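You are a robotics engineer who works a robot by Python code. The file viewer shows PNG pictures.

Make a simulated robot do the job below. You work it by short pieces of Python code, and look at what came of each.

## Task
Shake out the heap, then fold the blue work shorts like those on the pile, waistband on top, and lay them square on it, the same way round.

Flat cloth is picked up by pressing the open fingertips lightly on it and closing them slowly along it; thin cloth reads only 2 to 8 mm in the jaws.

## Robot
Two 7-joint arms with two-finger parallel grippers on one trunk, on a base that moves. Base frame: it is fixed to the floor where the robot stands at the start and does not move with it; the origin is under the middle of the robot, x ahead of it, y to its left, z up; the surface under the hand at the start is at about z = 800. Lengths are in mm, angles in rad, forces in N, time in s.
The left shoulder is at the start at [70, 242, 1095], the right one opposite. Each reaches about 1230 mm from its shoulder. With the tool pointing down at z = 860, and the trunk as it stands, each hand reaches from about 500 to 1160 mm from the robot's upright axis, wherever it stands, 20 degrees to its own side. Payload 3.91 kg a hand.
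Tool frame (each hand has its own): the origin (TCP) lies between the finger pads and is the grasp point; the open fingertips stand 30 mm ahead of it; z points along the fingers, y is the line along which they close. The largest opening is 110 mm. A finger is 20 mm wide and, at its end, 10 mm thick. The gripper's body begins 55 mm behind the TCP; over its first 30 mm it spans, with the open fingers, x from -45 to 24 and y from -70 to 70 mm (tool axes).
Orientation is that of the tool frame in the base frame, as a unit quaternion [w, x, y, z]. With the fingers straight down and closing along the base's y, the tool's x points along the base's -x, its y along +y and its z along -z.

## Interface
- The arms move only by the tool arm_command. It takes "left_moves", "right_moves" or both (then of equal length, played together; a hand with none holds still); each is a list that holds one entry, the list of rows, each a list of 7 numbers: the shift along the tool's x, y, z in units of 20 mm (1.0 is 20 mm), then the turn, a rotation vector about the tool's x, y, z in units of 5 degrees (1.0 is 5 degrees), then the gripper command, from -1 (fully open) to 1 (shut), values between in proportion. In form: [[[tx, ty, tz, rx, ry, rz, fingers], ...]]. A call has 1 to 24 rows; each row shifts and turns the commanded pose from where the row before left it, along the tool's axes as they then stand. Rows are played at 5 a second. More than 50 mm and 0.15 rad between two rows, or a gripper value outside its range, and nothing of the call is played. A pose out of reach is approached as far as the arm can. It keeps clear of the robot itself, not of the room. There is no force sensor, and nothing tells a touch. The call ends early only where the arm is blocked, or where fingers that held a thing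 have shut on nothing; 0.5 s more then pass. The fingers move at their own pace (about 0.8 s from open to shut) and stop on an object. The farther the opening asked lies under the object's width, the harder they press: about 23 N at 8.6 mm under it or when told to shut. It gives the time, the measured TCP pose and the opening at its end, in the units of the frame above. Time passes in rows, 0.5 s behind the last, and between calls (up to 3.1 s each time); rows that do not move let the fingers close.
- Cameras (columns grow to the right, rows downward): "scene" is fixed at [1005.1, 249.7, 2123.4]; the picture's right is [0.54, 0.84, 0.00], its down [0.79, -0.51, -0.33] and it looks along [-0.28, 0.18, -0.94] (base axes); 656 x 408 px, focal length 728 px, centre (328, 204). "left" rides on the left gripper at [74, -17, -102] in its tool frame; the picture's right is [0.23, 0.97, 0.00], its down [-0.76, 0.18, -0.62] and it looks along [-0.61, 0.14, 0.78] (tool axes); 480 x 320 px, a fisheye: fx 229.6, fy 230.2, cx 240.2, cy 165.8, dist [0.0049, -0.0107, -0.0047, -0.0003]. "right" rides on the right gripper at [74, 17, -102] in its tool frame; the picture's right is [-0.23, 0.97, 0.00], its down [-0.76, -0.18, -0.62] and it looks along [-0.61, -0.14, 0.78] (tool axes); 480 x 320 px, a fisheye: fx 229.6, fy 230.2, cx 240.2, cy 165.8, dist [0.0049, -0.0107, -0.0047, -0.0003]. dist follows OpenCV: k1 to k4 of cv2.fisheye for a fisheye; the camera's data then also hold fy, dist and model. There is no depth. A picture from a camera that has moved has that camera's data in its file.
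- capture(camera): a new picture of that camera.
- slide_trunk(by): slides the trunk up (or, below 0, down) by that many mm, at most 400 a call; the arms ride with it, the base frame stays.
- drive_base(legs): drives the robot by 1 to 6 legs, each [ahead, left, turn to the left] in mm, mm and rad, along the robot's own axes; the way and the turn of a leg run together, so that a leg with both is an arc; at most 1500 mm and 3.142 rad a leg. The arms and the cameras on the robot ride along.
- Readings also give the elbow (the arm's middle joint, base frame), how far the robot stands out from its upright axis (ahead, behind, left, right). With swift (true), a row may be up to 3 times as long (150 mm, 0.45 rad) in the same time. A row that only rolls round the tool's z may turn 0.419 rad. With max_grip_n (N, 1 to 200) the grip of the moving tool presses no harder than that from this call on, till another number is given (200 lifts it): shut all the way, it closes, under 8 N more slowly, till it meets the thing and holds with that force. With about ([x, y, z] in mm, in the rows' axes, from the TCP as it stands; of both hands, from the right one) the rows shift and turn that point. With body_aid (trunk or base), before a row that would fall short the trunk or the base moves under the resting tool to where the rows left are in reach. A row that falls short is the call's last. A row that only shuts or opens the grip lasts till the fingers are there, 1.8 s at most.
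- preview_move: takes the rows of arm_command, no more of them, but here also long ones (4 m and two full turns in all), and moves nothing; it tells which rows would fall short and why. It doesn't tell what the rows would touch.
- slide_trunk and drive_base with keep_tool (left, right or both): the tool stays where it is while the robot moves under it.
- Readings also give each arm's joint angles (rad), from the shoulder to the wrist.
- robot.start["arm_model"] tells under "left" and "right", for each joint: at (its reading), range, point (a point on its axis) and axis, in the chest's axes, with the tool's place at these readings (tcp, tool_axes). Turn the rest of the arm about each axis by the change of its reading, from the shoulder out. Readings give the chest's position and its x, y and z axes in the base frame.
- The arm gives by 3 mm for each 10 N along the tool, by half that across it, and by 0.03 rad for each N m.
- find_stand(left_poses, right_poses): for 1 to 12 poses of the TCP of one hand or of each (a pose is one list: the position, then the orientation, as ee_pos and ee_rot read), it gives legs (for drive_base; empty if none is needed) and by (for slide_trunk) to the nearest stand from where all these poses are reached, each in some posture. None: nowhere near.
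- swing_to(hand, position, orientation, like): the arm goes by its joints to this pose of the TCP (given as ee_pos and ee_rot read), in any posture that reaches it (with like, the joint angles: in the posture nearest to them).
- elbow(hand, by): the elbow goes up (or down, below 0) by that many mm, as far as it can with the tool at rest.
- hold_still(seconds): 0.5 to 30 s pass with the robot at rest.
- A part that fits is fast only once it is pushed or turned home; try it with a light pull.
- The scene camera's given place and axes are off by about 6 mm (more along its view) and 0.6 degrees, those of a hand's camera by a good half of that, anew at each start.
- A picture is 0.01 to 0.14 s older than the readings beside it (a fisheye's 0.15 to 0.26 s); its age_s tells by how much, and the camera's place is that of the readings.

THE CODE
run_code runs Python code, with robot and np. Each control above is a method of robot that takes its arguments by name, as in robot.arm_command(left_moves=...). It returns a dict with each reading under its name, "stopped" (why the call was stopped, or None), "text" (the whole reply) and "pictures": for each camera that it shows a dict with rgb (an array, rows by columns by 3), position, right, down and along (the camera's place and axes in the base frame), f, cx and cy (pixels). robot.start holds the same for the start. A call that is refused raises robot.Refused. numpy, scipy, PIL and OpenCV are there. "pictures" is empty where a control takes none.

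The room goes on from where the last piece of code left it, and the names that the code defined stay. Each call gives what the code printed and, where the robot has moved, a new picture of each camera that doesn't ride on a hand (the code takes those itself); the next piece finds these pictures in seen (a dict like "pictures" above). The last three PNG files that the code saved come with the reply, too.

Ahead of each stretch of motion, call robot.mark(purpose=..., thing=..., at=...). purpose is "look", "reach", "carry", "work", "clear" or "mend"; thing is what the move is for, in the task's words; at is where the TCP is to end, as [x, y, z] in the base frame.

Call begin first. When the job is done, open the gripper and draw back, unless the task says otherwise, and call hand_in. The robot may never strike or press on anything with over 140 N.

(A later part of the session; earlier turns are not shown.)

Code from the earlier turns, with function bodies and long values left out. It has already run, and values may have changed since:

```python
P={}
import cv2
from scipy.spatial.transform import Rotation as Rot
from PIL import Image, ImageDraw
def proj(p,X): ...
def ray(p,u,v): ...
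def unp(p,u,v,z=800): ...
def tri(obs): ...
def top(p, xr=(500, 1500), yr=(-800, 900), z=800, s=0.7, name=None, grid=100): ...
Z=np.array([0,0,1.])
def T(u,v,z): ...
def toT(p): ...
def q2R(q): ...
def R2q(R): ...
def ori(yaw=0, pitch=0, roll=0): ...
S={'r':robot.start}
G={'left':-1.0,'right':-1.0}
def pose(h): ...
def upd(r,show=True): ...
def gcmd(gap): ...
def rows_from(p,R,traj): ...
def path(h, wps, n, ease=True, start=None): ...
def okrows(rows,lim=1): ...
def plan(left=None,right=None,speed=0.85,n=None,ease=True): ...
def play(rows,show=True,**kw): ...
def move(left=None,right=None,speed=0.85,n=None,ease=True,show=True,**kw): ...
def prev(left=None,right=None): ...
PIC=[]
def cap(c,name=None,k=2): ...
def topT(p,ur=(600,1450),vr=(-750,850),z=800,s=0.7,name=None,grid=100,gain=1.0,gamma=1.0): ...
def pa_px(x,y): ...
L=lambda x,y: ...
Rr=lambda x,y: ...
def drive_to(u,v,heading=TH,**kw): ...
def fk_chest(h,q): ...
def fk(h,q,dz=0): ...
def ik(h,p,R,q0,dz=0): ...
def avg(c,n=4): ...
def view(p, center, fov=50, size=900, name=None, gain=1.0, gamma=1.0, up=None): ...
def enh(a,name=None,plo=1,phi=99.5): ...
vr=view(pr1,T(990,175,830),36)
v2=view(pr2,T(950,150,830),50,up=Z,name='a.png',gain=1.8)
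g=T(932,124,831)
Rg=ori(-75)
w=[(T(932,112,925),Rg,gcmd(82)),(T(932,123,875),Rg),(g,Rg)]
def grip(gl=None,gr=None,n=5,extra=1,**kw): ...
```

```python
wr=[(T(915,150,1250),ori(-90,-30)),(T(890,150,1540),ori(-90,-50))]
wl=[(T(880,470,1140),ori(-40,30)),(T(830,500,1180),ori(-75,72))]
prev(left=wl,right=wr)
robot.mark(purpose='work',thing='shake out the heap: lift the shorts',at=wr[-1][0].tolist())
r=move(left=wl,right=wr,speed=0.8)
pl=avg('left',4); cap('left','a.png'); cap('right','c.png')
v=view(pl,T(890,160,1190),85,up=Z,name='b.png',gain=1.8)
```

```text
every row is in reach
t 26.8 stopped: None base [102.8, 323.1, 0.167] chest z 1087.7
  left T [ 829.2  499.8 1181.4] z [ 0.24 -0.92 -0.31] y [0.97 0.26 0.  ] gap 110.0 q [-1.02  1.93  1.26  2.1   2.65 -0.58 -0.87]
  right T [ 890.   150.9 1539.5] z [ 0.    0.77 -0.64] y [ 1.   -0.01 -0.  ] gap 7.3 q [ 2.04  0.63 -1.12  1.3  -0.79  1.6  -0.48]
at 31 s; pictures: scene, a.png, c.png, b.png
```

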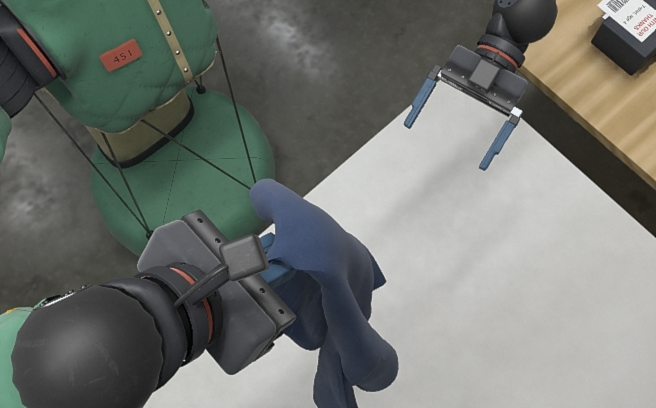

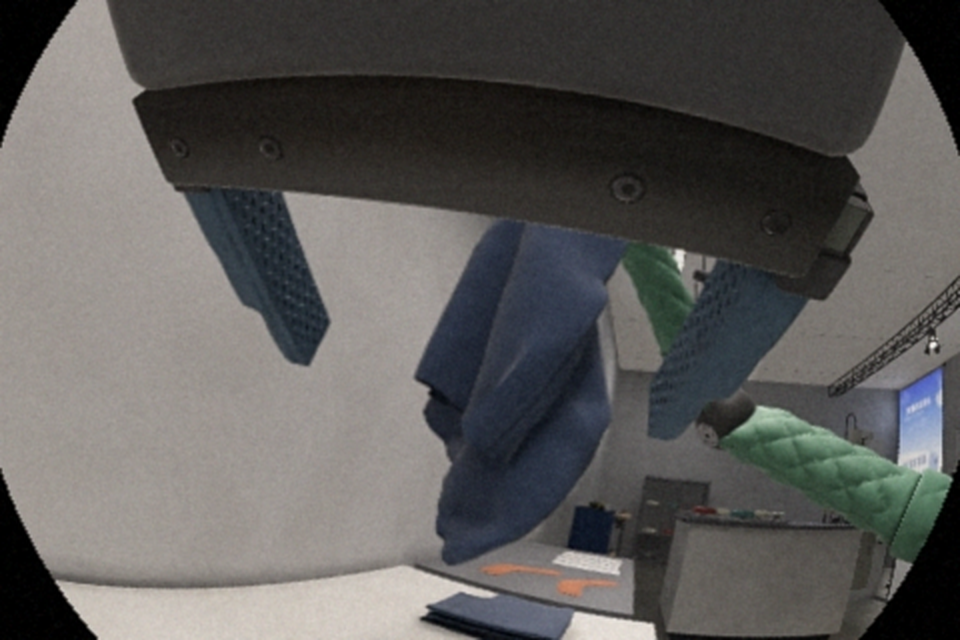

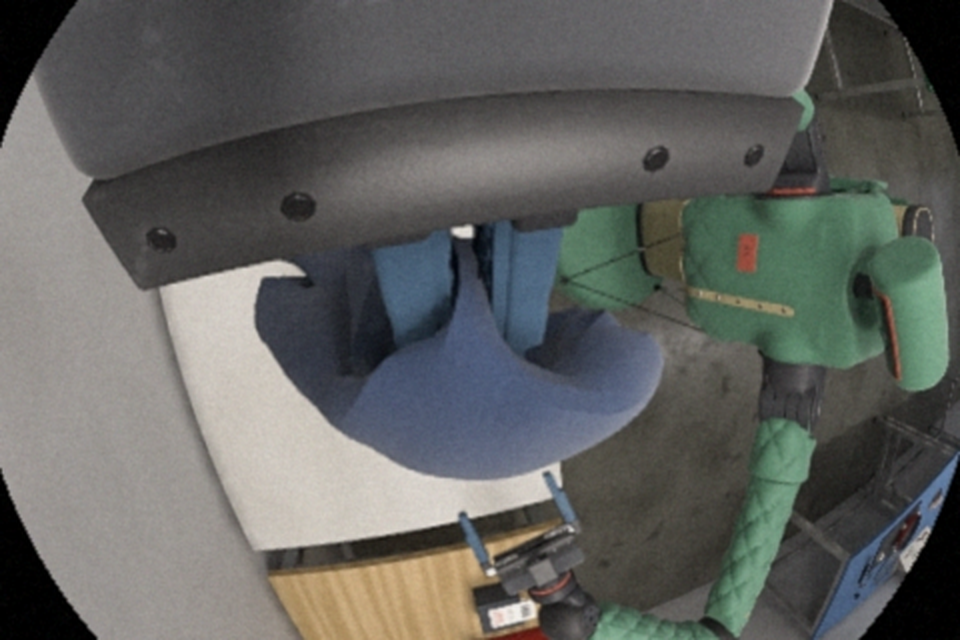

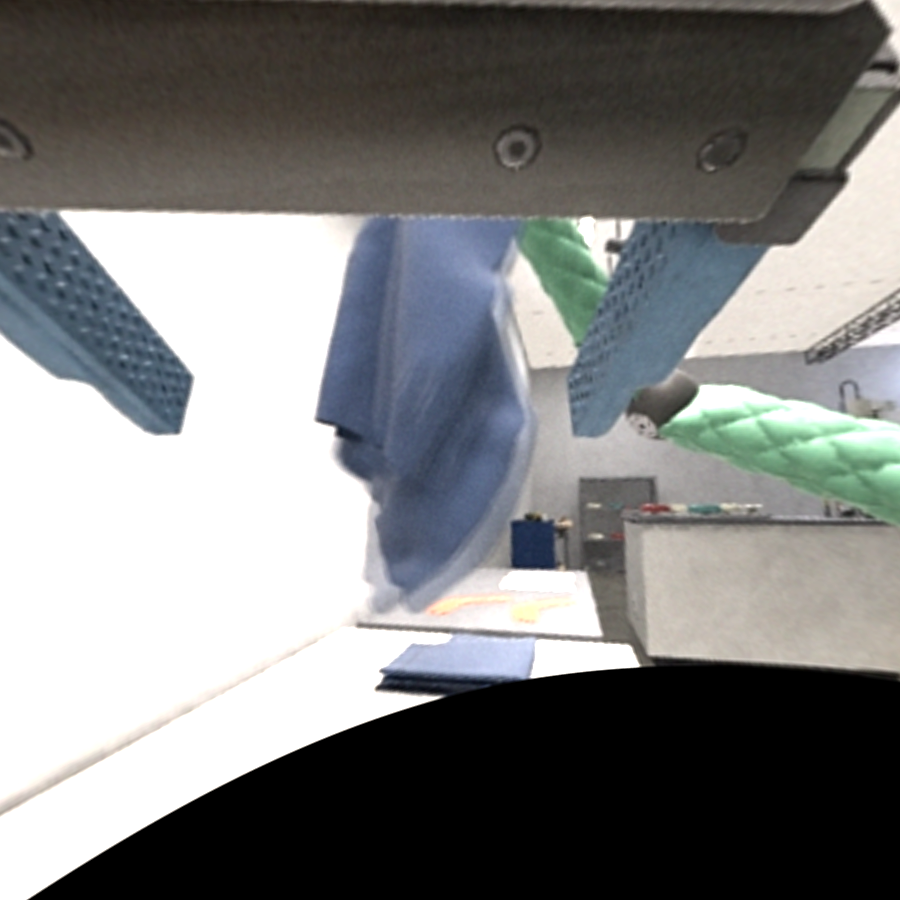

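```python
def still(c,n=6):
    ps=[robot.capture(camera=c)['pictures'][c] for _ in range(n)]
    a=cv2.GaussianBlur(ps[0]['rgb'],(0,0),1.5).astype(float); b=cv2.GaussianBlur(ps[-1]['rgb'],(0,0),1.5).astype(float)
    print(c,'changed px',int((np.abs(a-b).max(2)>20).sum()))
    p=dict(ps[-1]); p['rgb']=np.mean([x['rgb'] for x in ps],0).round().astype(np.uint8); P[c]=p; PIC.append(p); return p
pl=still('left'); ps=still('scene'); pr=still('right')
v=view(pl,T(890,160,1210),62,up=Z,name='b.png',gain=2.2,size=1000); enh(v['rgb'],'a.png')
vs=view(ps,T(900,160,1350),30,name='c.png',gain=2)
```

```text
left changed px 11984
scene changed px 0
right changed px 0
at 33 s; pictures: b.png, a.png, c.png
```

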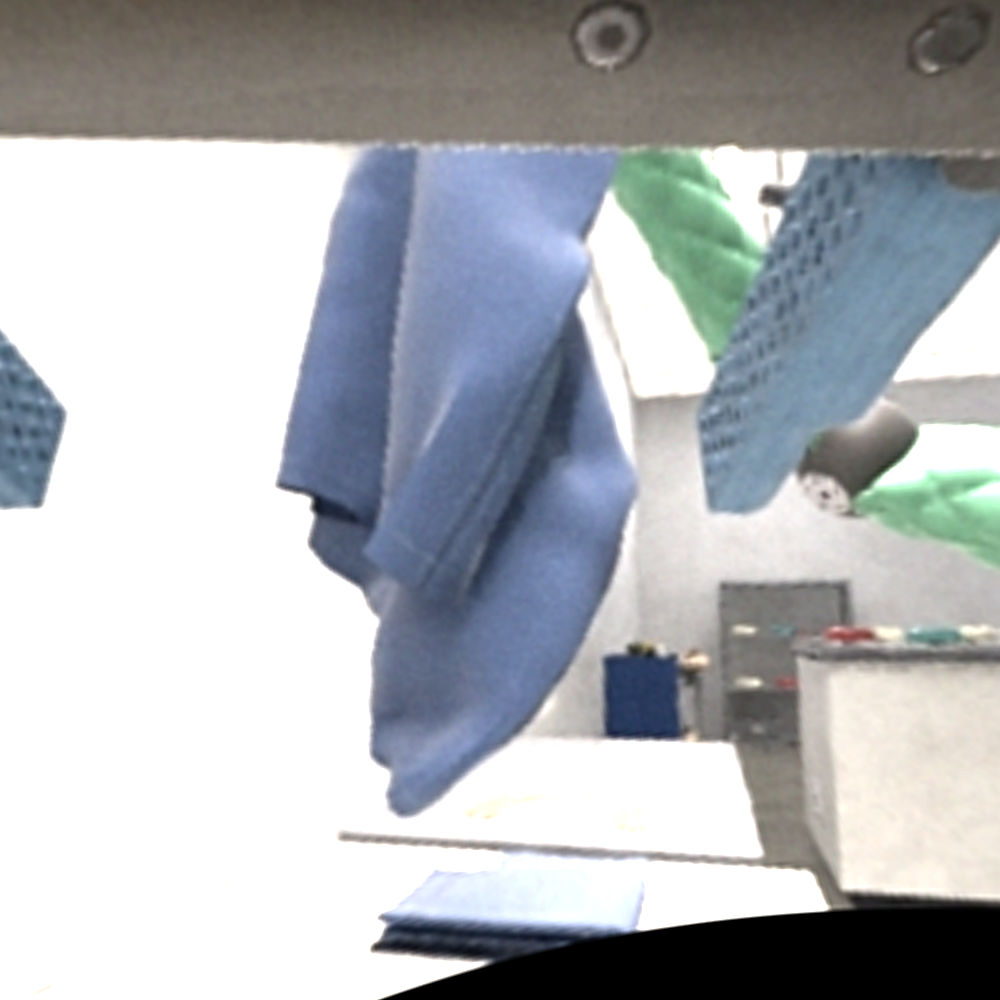

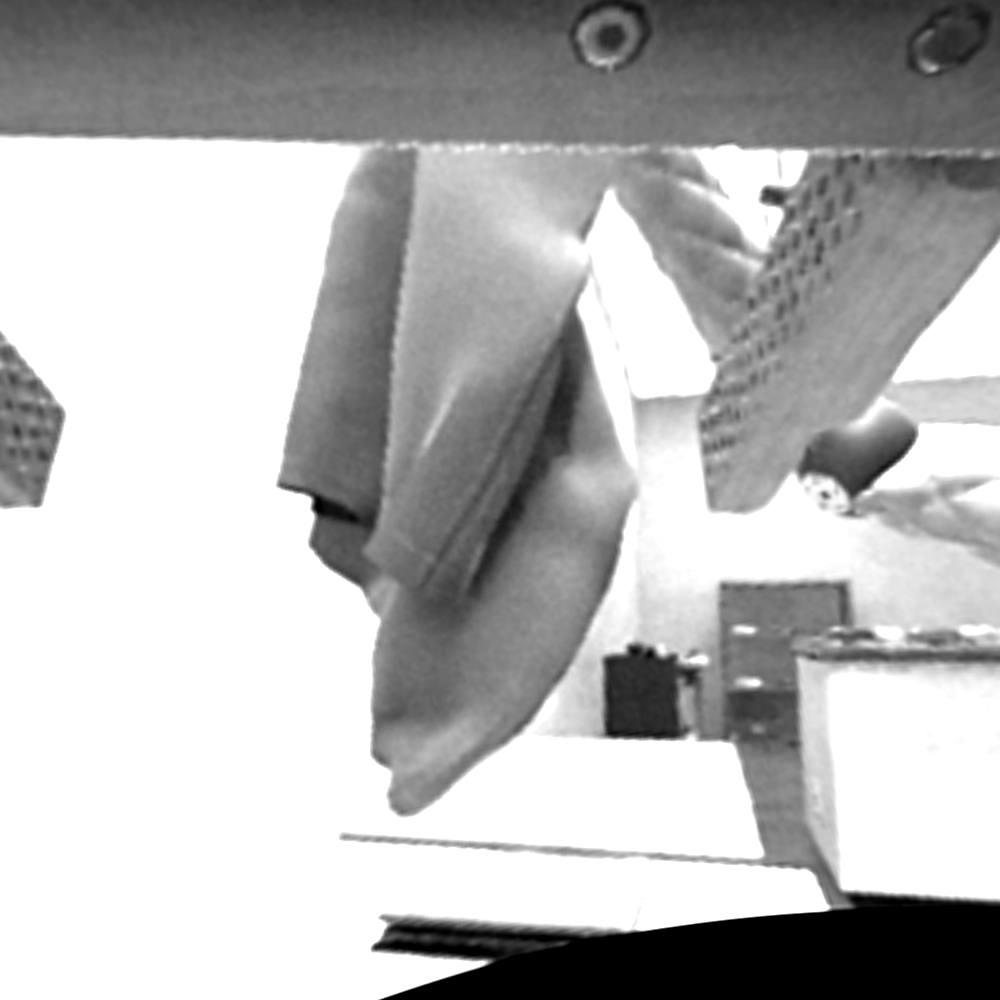

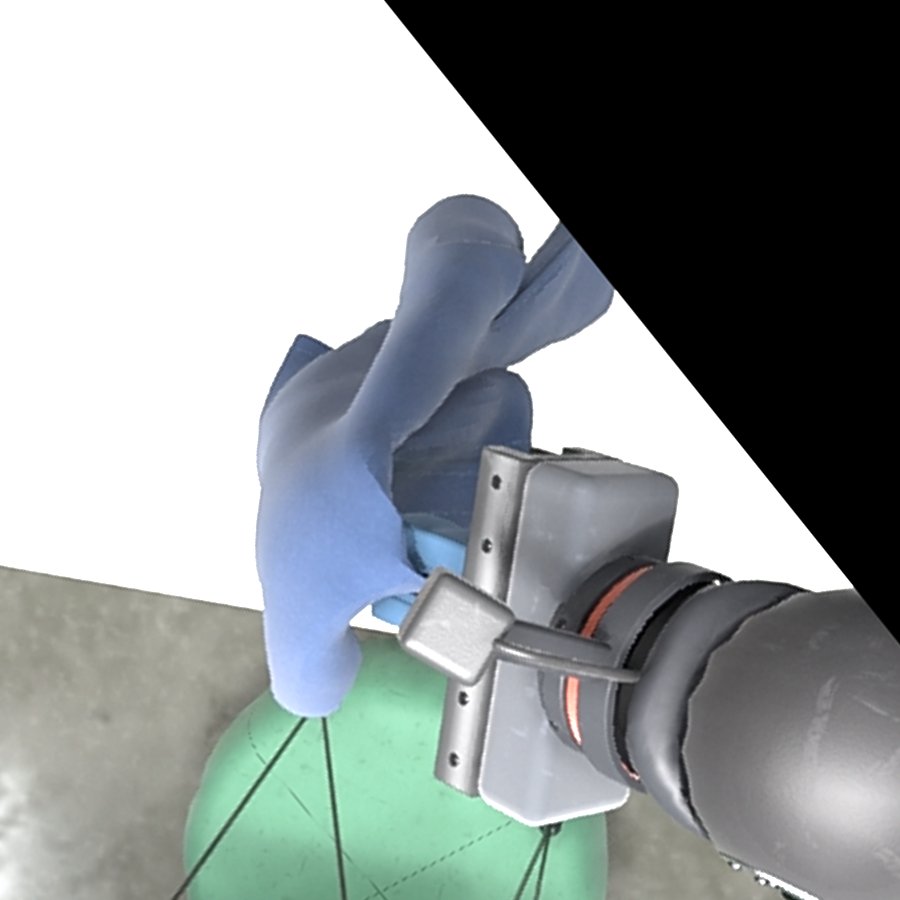

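```python
pl=still('left',10); ps=still('scene',8); pr=still('right',8)
v=view(pl,T(930,160,1200),42,up=Z,size=1000); enh(v['rgb'],'a.png',phi=80)
vs=view(ps,T(980,140,1300),18); enh(vs['rgb'],'b.png',phi=90)
vr=view(pr,T(960,140,1300),50); enh(vr['rgb'],'c.png',phi=80)
print(S['r']['clock'])
```

```text
left changed px 0
scene changed px 0
right changed px 0
26.8
at 33 s; pictures: a.png, b.png, c.png
```

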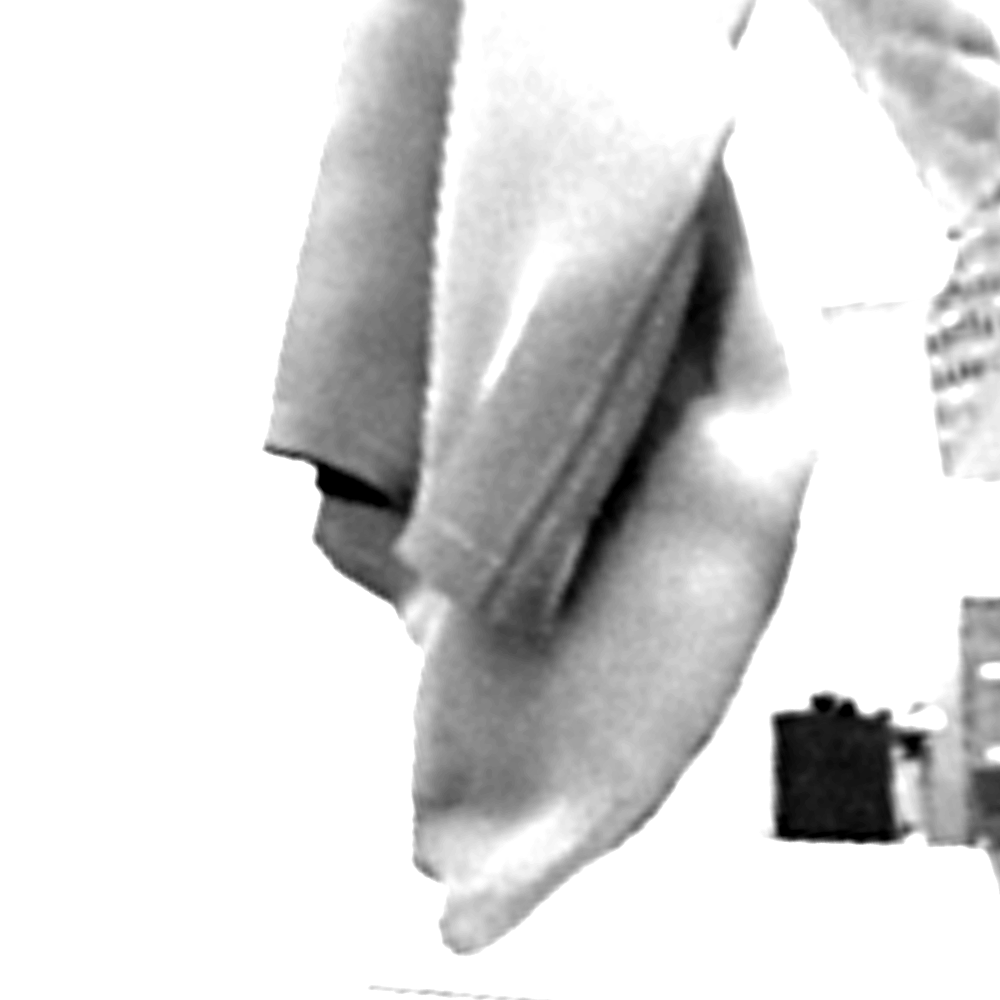

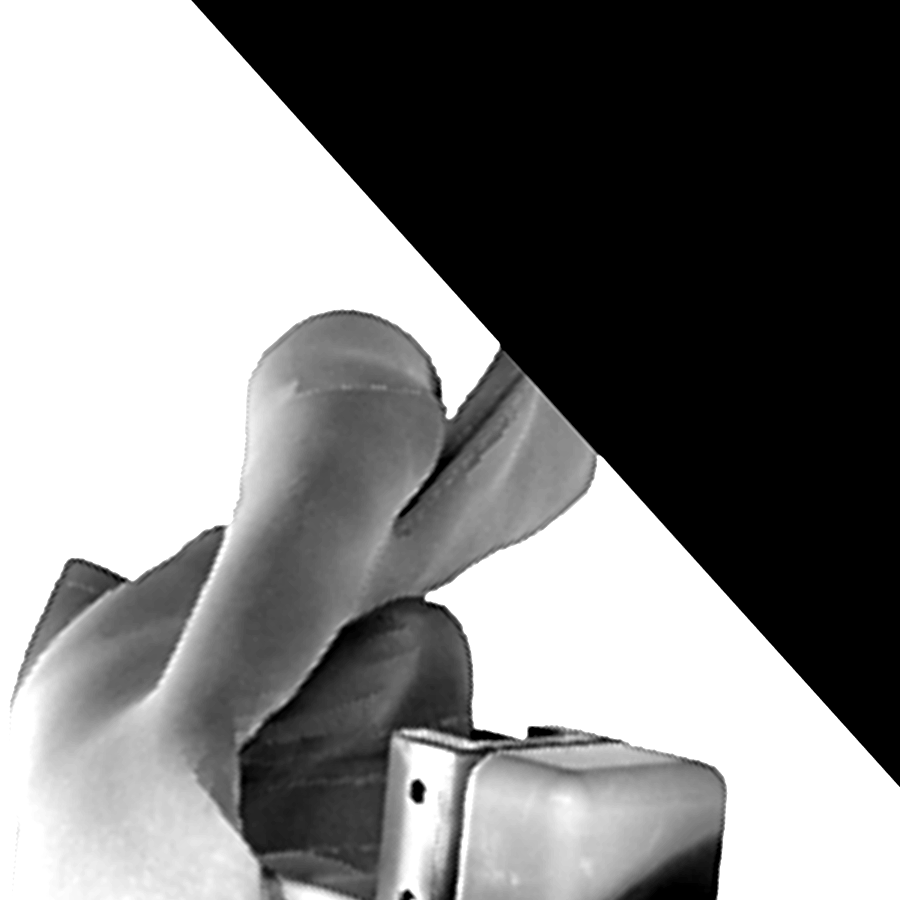

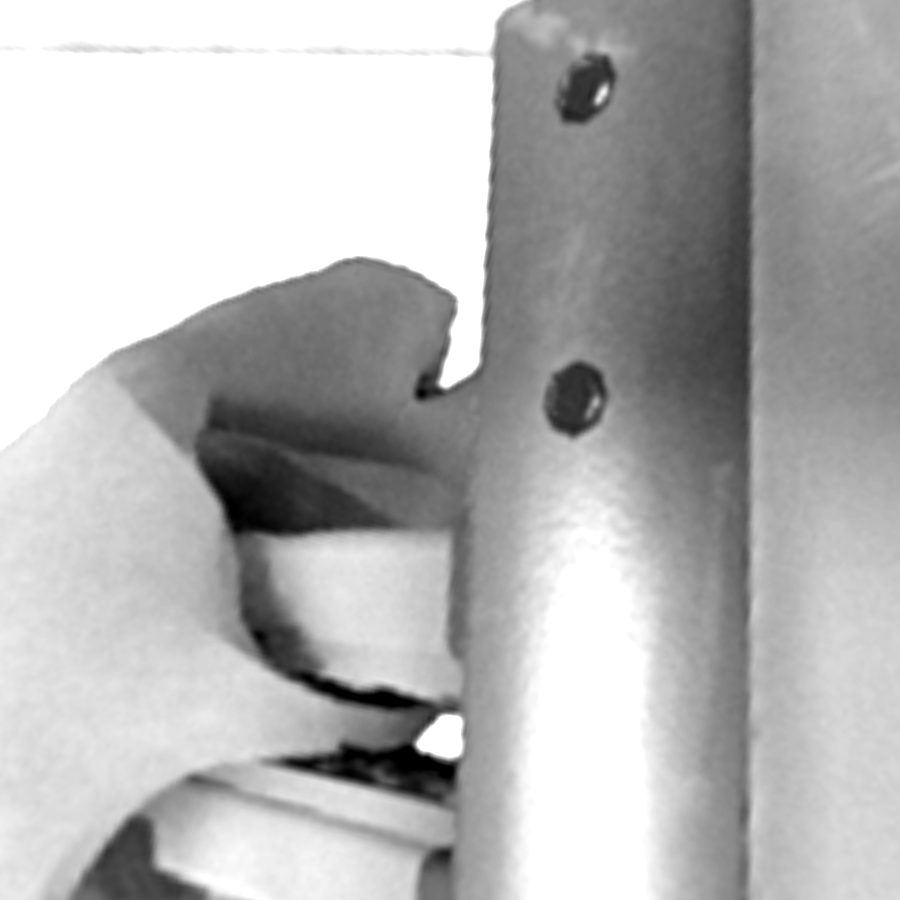

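```python
w=np.sin(np.pi*(np.arange(14)+0.5)/14)**0.7; w=w/w.sum()*175/5
rows=[[0,0,0,0,0,float(x),1.0] for x in w]
print(np.round(np.radians(w*5),2))
print(robot.preview_move(right_moves=[rows])['text'])
p,R=pose('right'); print(toT((R*Rot.from_euler('z',np.pi/2)).as_matrix()[:,0]), S['r']['text'].split('\n')[-8:])
```

```text
[0.07 0.14 0.2  0.24 0.27 0.3  0.31 0.31 0.3  0.27 0.24 0.2  0.14 0.07]
every row is in reach
[ 0.99997697 -0.00547016 -0.00401798] ['right_elbow: [656.0, -127.0, 1310.0]', "left joints allow a turn about the tool's z of: [2.094, -4.014]", "right joints allow a turn about the tool's z of: [4.189, -2.618]", 'trunk travel left (down, up): [-534.0, 406.0]', 'robot x, y, heading: [102.8, 323.1, 0.167]', 'stands out: [790.0, 270.0, 830.0, 630.0]', 'chest position: [112.1, 322.2, 1087.7]', 'chest axes: [[0.9856, 0.1688, -0.0088], [-0.1688, 0.9857, -0.0011], [0.0085, 0.0026, 1.0]]']
at 33 s; pictures: scene
```

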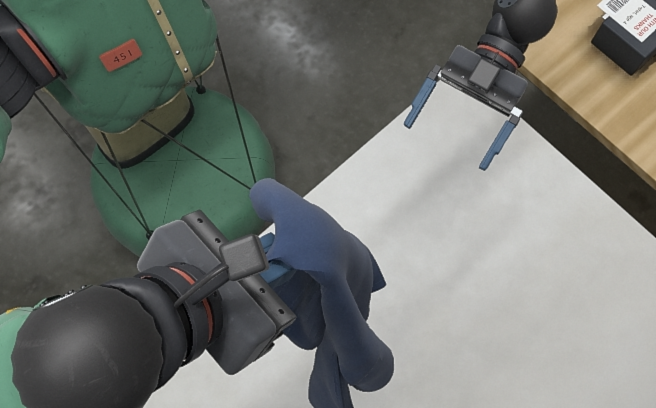

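```python
robot.mark(purpose='work',thing='shake out the heap: turn the hanging shorts, waistband to the left hand',at=pose('right')[0].tolist())
r=play({'right':rows})
r=upd(robot.hold_still(seconds=2),False)
for _ in range(3): pl=still('left',4)
ps=still('scene',4); pr=still('right',4)
v=view(pl,T(890,160,1210),62,up=Z,name='b.png',gain=2.2,size=1000); 
vs=view(ps,T(900,160,1350),30,name='c.png',gain=2)
Image.fromarray(np.clip(pr['rgb']*1.8,0,255).astype(np.uint8)).rotate(180).resize((960,640),Image.LANCZOS).save('a.png')
```

```text
t 36.1 stopped: None base [102.8, 323.1, 0.167] chest z 1089.2
  left T [ 829.4  500.1 1181.1] z [ 0.24 -0.92 -0.31] y [0.97 0.26 0.  ] gap 110.0 q [-1.02  1.93  1.26  2.1   2.65 -0.58 -0.88]
  right T [ 889.9  151.5 1539.2] z [ 0.    0.77 -0.64] y [-1.   -0.05 -0.07] gap 6.8 q [ 2.4   0.67 -1.74  1.31 -0.4   1.42  2.32]
left changed px 970
left changed px 591
left changed px 6412
scene changed px 0
right changed px 0
at 45 s; pictures: scene, b.png, c.png, a.png
```

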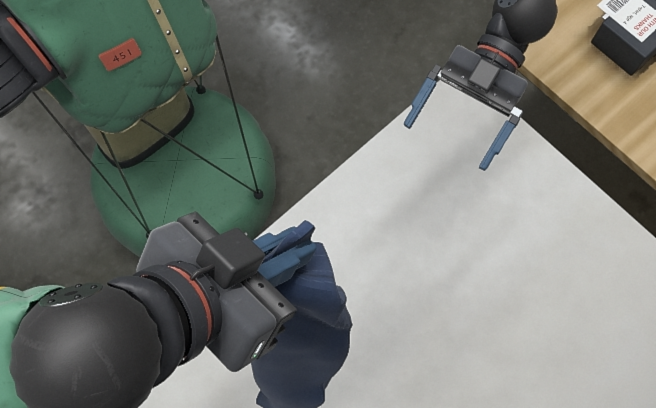

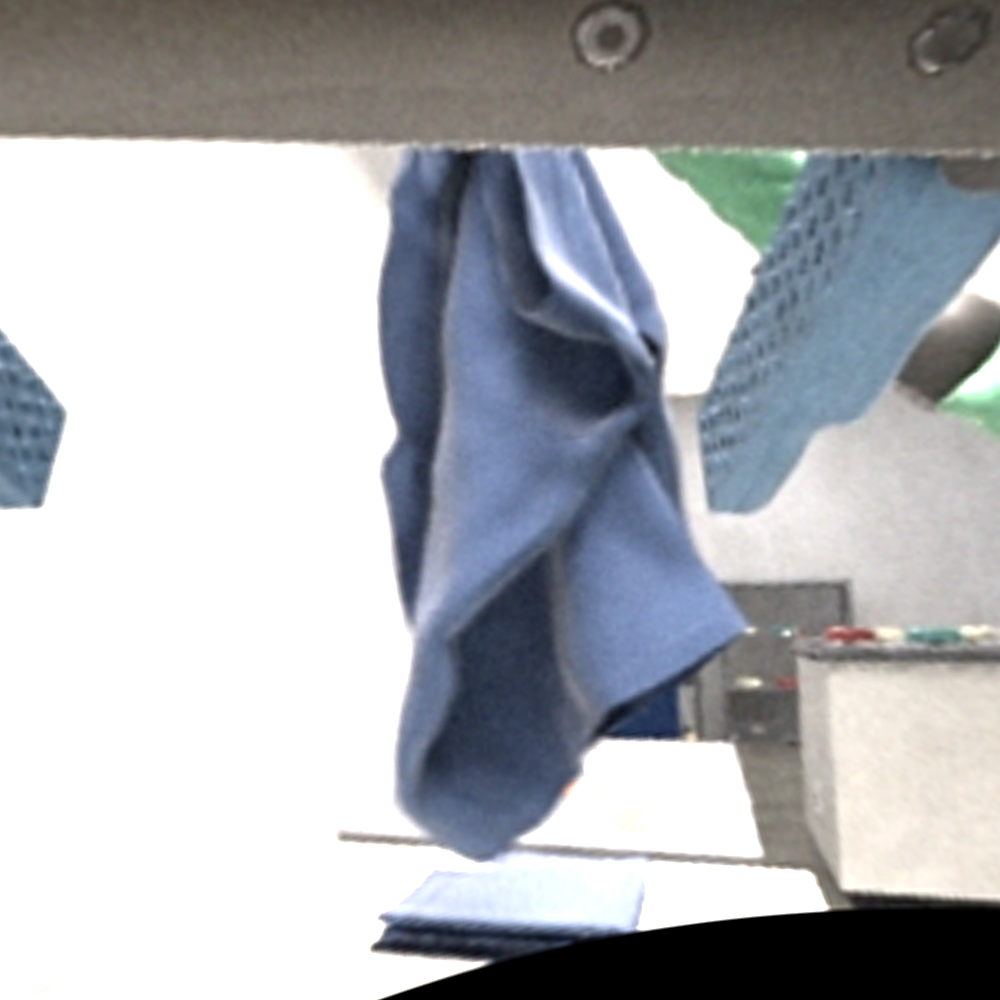

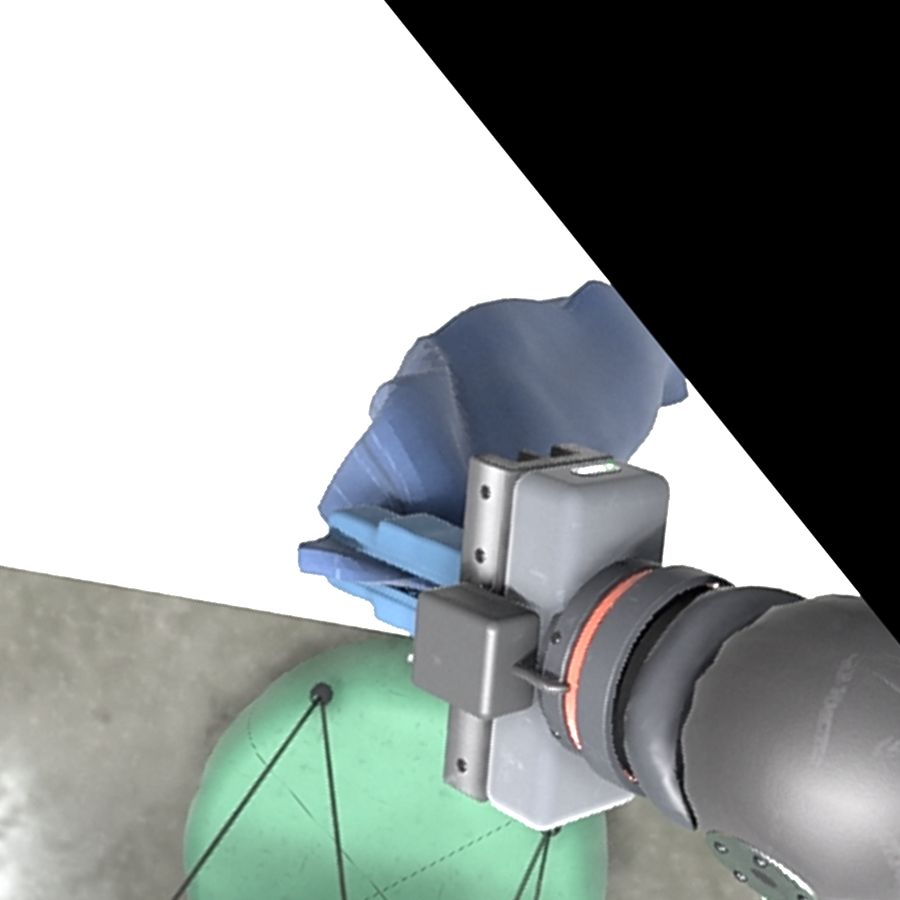

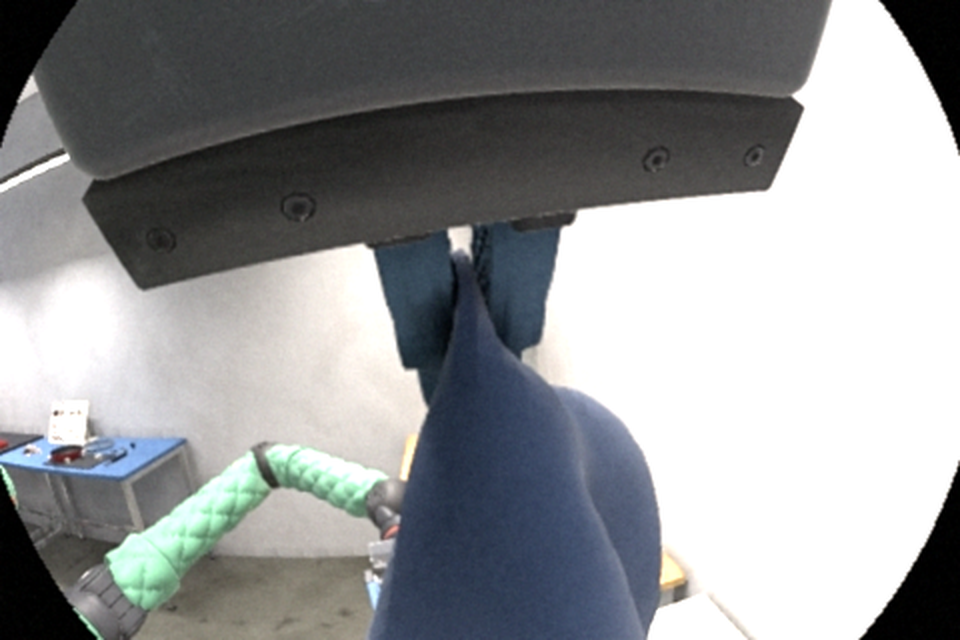

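```python
pl=still('left',12); ps=still('scene',6)
v=view(pl,T(890,160,1290),36,up=Z,size=1000); enh(v['rgb'],'a.png',phi=85)
v_=view(pl,T(890,160,1060),42,up=Z,size=1000); enh(v_['rgb'],'b.png',phi=85)
vs=view(ps,T(950,160,1400),15); enh(vs['rgb'],'c.png',phi=90)
```

```text
left changed px 9059
scene changed px 0
at 45 s; pictures: a.png, b.png, c.png
```

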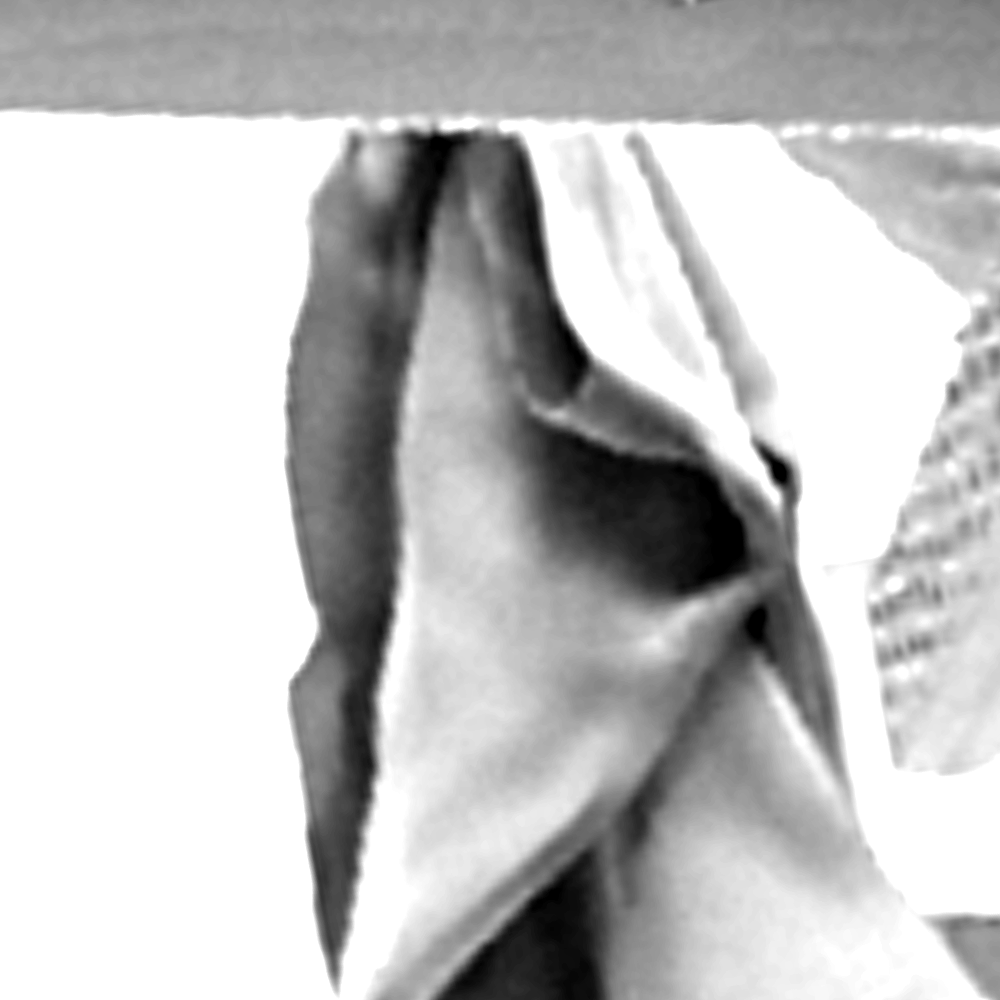

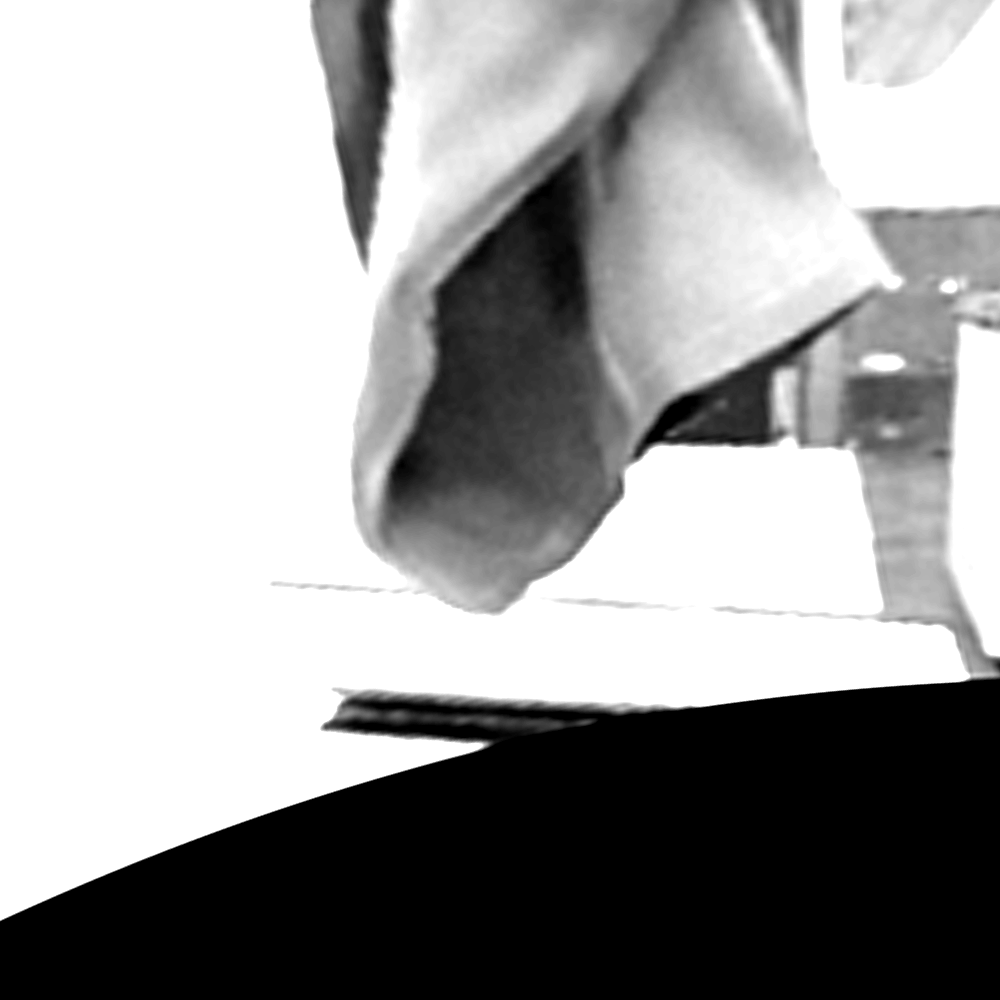

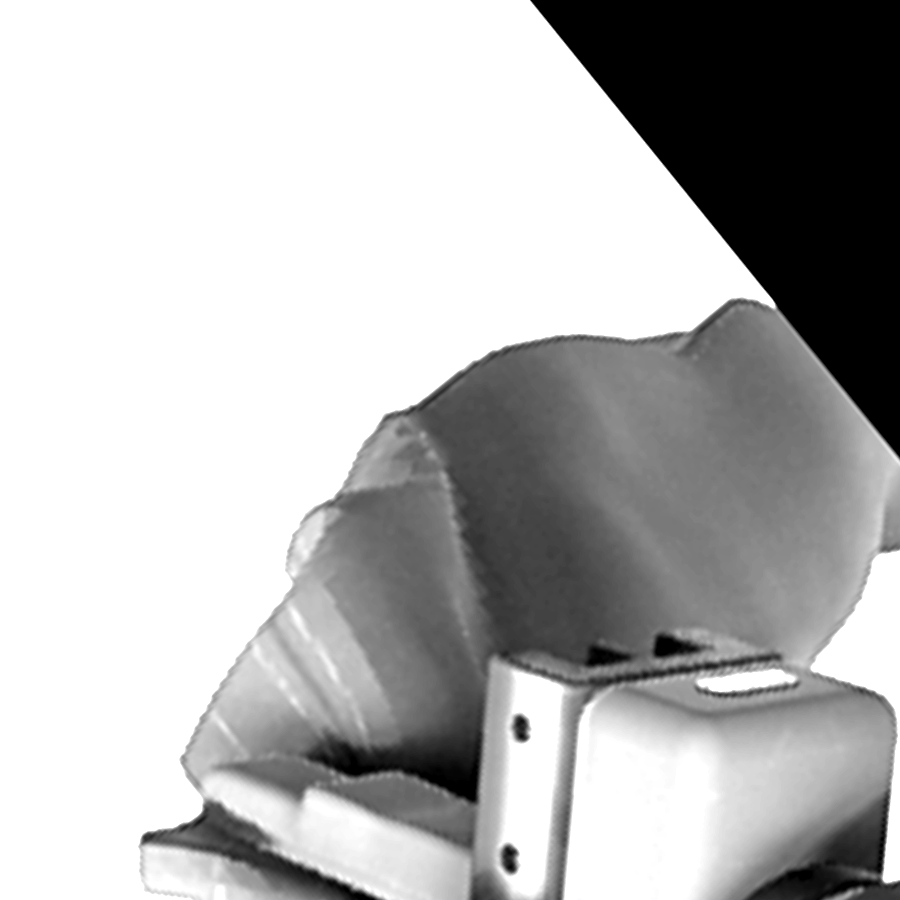

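```python
plA=pl; vA=v
wl=[(T(730,350,1260),ori(-48,72),gcmd(80))]
prev(left=wl)
robot.mark(purpose='reach',thing='other waistband corner of the shorts',at=wl[-1][0].tolist())
r=move(left=wl)
for _ in range(3): pl=still('left',4)
pl=still('left',8); plB=pl
vB=view(pl,T(860,170,1260),60,up=Z,size=1000,name='b.png',gain=2); enh(vB['rgb'],'a.png',phi=95)
```

```text
every row is in reach
t 48.2 stopped: None base [102.8, 323.1, 0.167] chest z 1088.8
  left T [ 730.6  349.6 1259.7] z [ 0.64 -0.7  -0.31] y [0.74 0.67 0.  ] gap 80.0 q [-0.58  2.2   1.09  2.41  1.04 -0.48  1.26]
  right T [ 889.3  149.7 1539.4] z [ 0.01  0.77 -0.64] y [-1.   -0.05 -0.07] gap 6.8 q [ 2.4   0.67 -1.74  1.31 -0.4   1.42  2.32]
left changed px 281
left changed px 3982
left changed px 0
left changed px 0
at 50 s; pictures: scene, b.png, a.png
```

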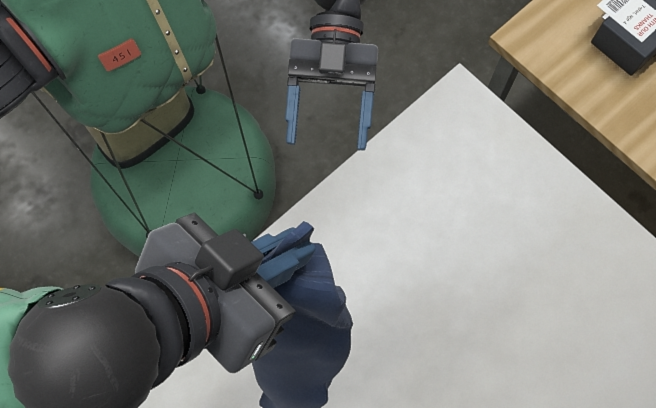

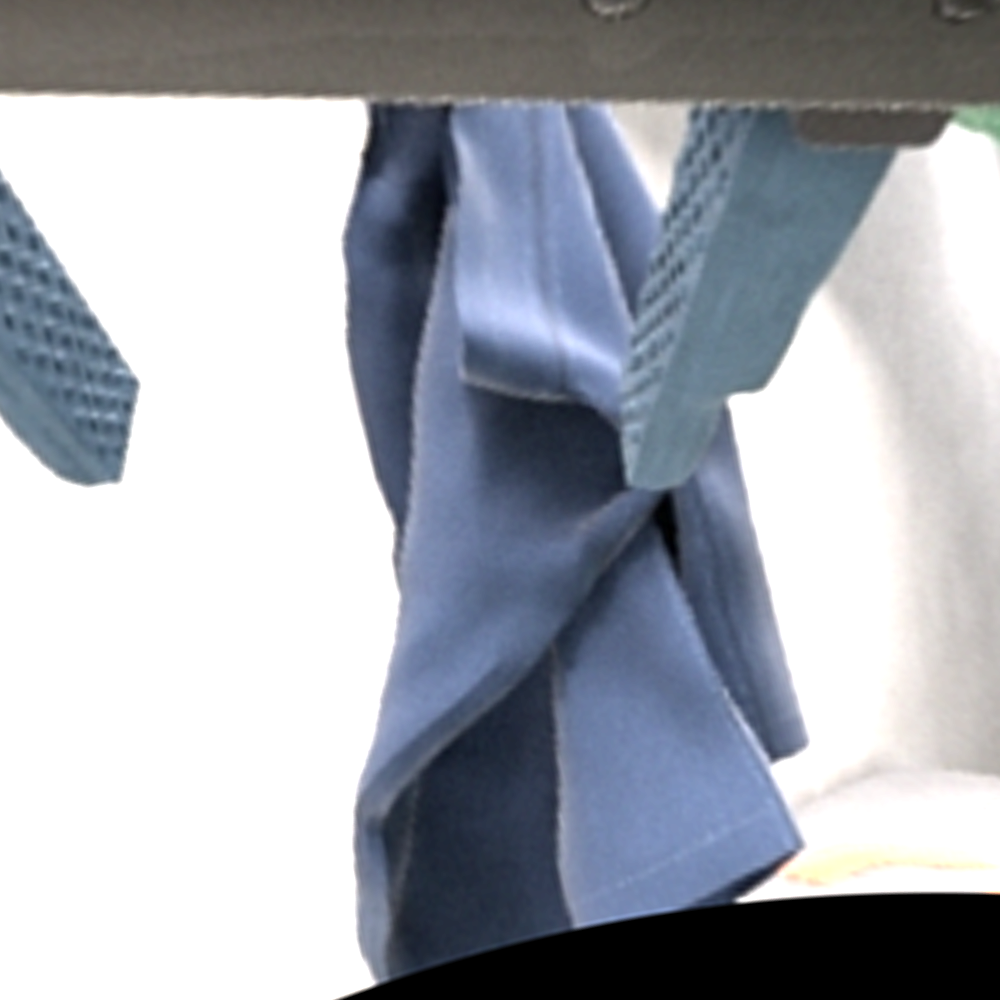

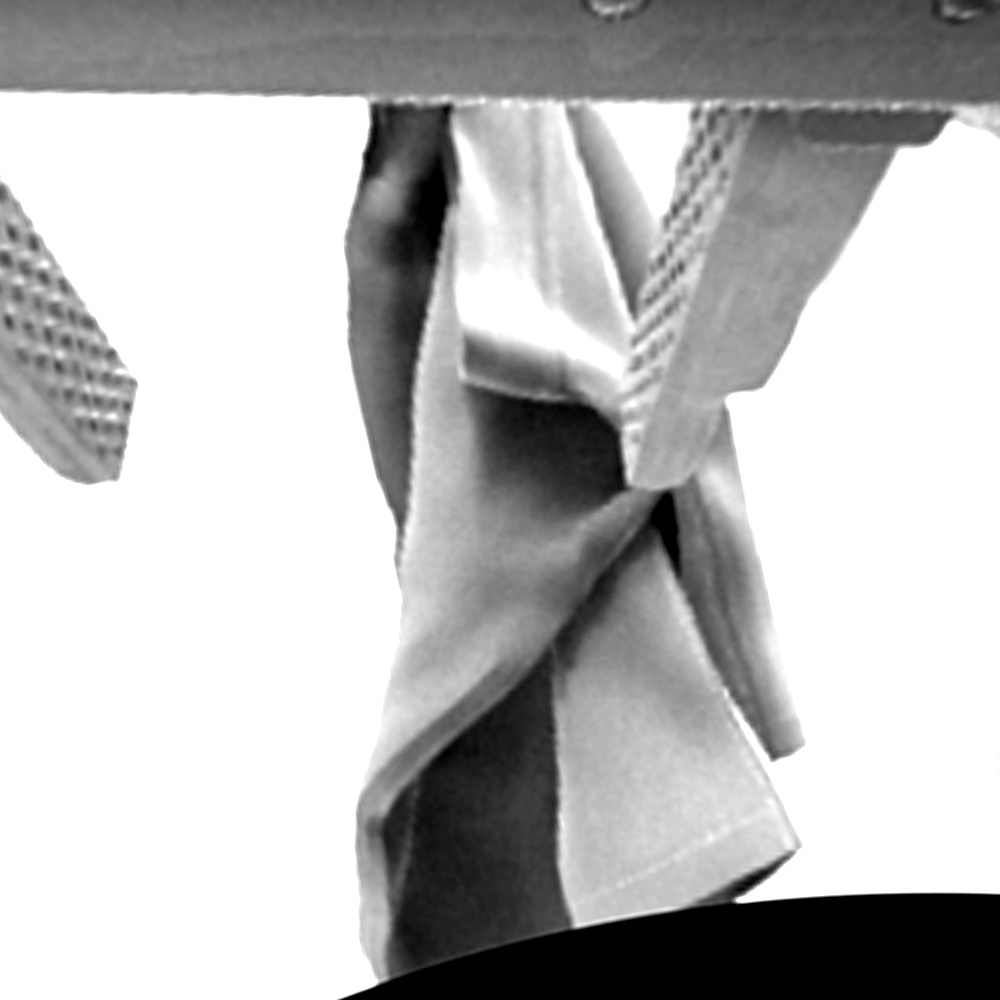

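```python
for nm,a,b in[('corner',(528,407),(463,380)),('bend edge',(588,362),(462,330)),('side bend',(775,575),(650,495))]:
    X,e=tri([(vA,*a),(vB,*b)]); print(nm,np.round(toT(X)),e)
# epipolar helper
def epi(va,pt,vb,name,rng=(150,600)):
    d=ray(va,*pt); im=Image.fromarray(np.clip(vb['rgb']*2.0,0,255).astype(np.uint8)) if not isinstance(name,Image.Image) else name
    dr=ImageDraw.Draw(im)
    for s in range(rng[0],rng[1],20):
        X=va['position']+d*s; uv=proj(vb,X); dr.ellipse([uv[0]-2,uv[1]-2,uv[0]+2,uv[1]+2],fill=(255,0,0)); dr.text((uv[0]-6,uv[1]+4),str(s),fill=(255,255,0))
    return im
im=Image.fromarray(np.clip(vA['rgb']*2.0,0,255).astype(np.uint8))
for pt in[(463,380),(462,330),(565,395),(452,120)]: epi(vB,pt,vA,im,(260,420))
im.save('a.png')
print(toT(vB['position']),toT(vA['position']))
for pt in[(463,380),(462,330),(565,395),(452,120)]:
    print([np.round(toT(vB['position']+ray(vB,*pt)*s)).tolist() for s in(280,300,320,340,360)])
```

```text
corner [ 877.  174. 1313.] [array([0.9, 6.8]), array([-1.5, -5. ])]
bend edge [ 854.  198. 1320.] [array([-0.3, -4.9]), array([1. , 3.8])]
side bend [ 806.  148. 1261.] [array([1.7, 6. ]), array([-1.7, -4.8])]
[ 637.6574671   426.55222969 1220.        ] [ 781.97787903  610.99332788 1141.4       ]
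[[824.0, 230.0, 1291.0], [837.0, 216.0, 1296.0], [851.0, 202.0, 1301.0], [864.0, 188.0, 1306.0], [877.0, 174.0, 1311.0]]
[[821.0, 233.0, 1306.0], [834.0, 219.0, 1312.0], [847.0, 206.0, 1318.0], [860.0, 192.0, 1324.0], [874.0, 178.0, 1330.0]]
[[800.0, 208.0, 1286.0], [811.0, 192.0, 1291.0], [823.0, 177.0, 1295.0], [834.0, 161.0, 1300.0], [846.0, 145.0, 1305.0]]
[[806.0, 254.0, 1362.0], [818.0, 241.0, 1372.0], [830.0, 229.0, 1382.0], [842.0, 217.0, 1392.0], [855.0, 204.0, 1402.0]]
at 50 s; pictures: a.png
```

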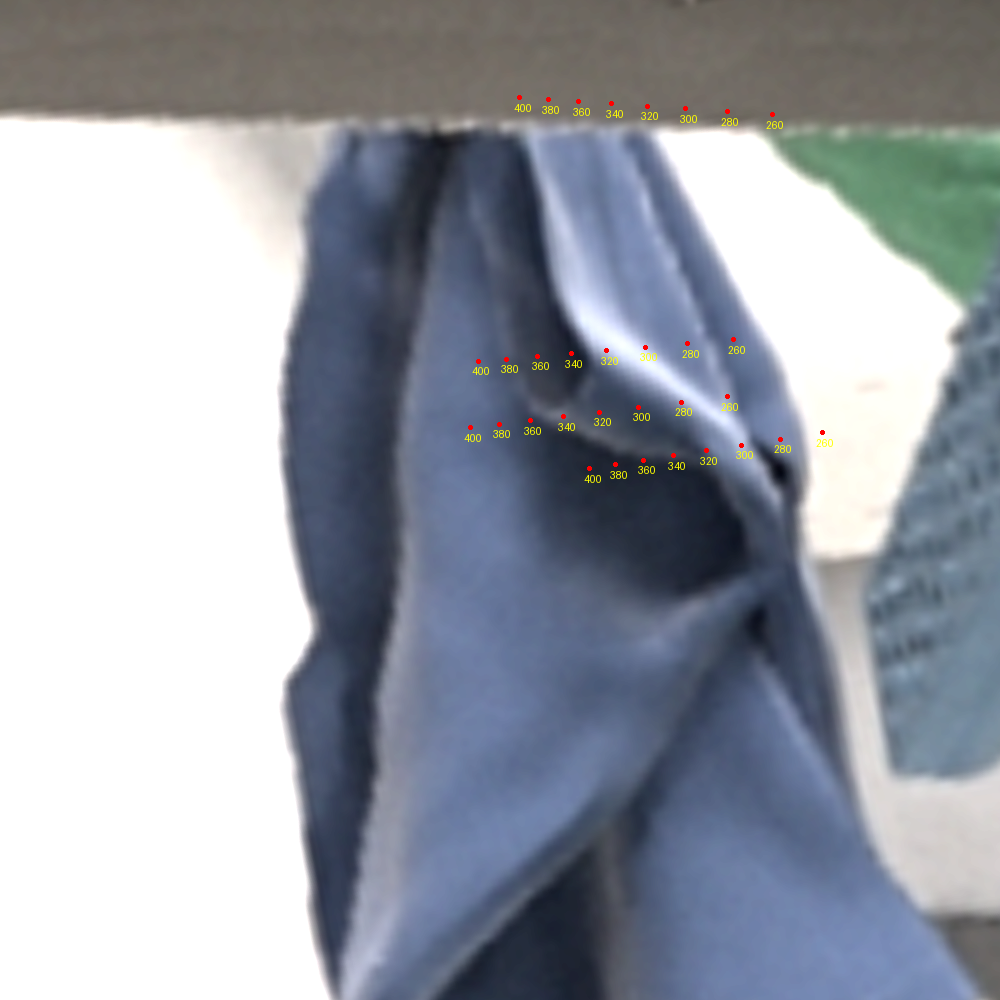

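```python
wl=[(T(850,350,1300),ori(-90,75),gcmd(70)),(T(935,295,1335),ori(-128,75),gcmd(64))]
prev(left=wl+[(T(858,192,1318),ori(-135,75))])
robot.mark(purpose='reach',thing='other waistband corner of the shorts',at=wl[-1][0].tolist())
r=move(left=wl)
for _ in range(3): pl=still('left',4)
pl=still('left',8); plC=pl
vC=view(pl,T(865,185,1320),55,up=Z,size=1000,name='b.png',gain=2); enh(vC['rgb'],'a.png',phi=95)
```

```text
left hand would fall short: row 2, 3 (row 2: joint 1, 2 at its end (1 is at the shoulder); short by 20.0 mm and 0.122 rad; another posture of the arm reaches the last pose; with body_aid the robot looks for a place from which the rows are in reach)
t 53.4 stopped: None base [102.9, 323.1, 0.167] chest z 1088.3
  left T [ 862.7  345.2 1305.5] z [-0.09 -0.96 -0.27] y [ 1.   -0.09 -0.  ] gap 68.0 q [-1.15  2.29  1.55  1.83  2.86 -0.8  -0.96]
  right T [ 889.7  149.9 1539.2] z [ 0.01  0.77 -0.64] y [-1.   -0.05 -0.07] gap 6.8 q [ 2.4   0.67 -1.74  1.31 -0.4   1.42  2.32]
left changed px 0
left changed px 287
left changed px 0
left changed px 0
at 54 s; pictures: scene, b.png, a.png
```

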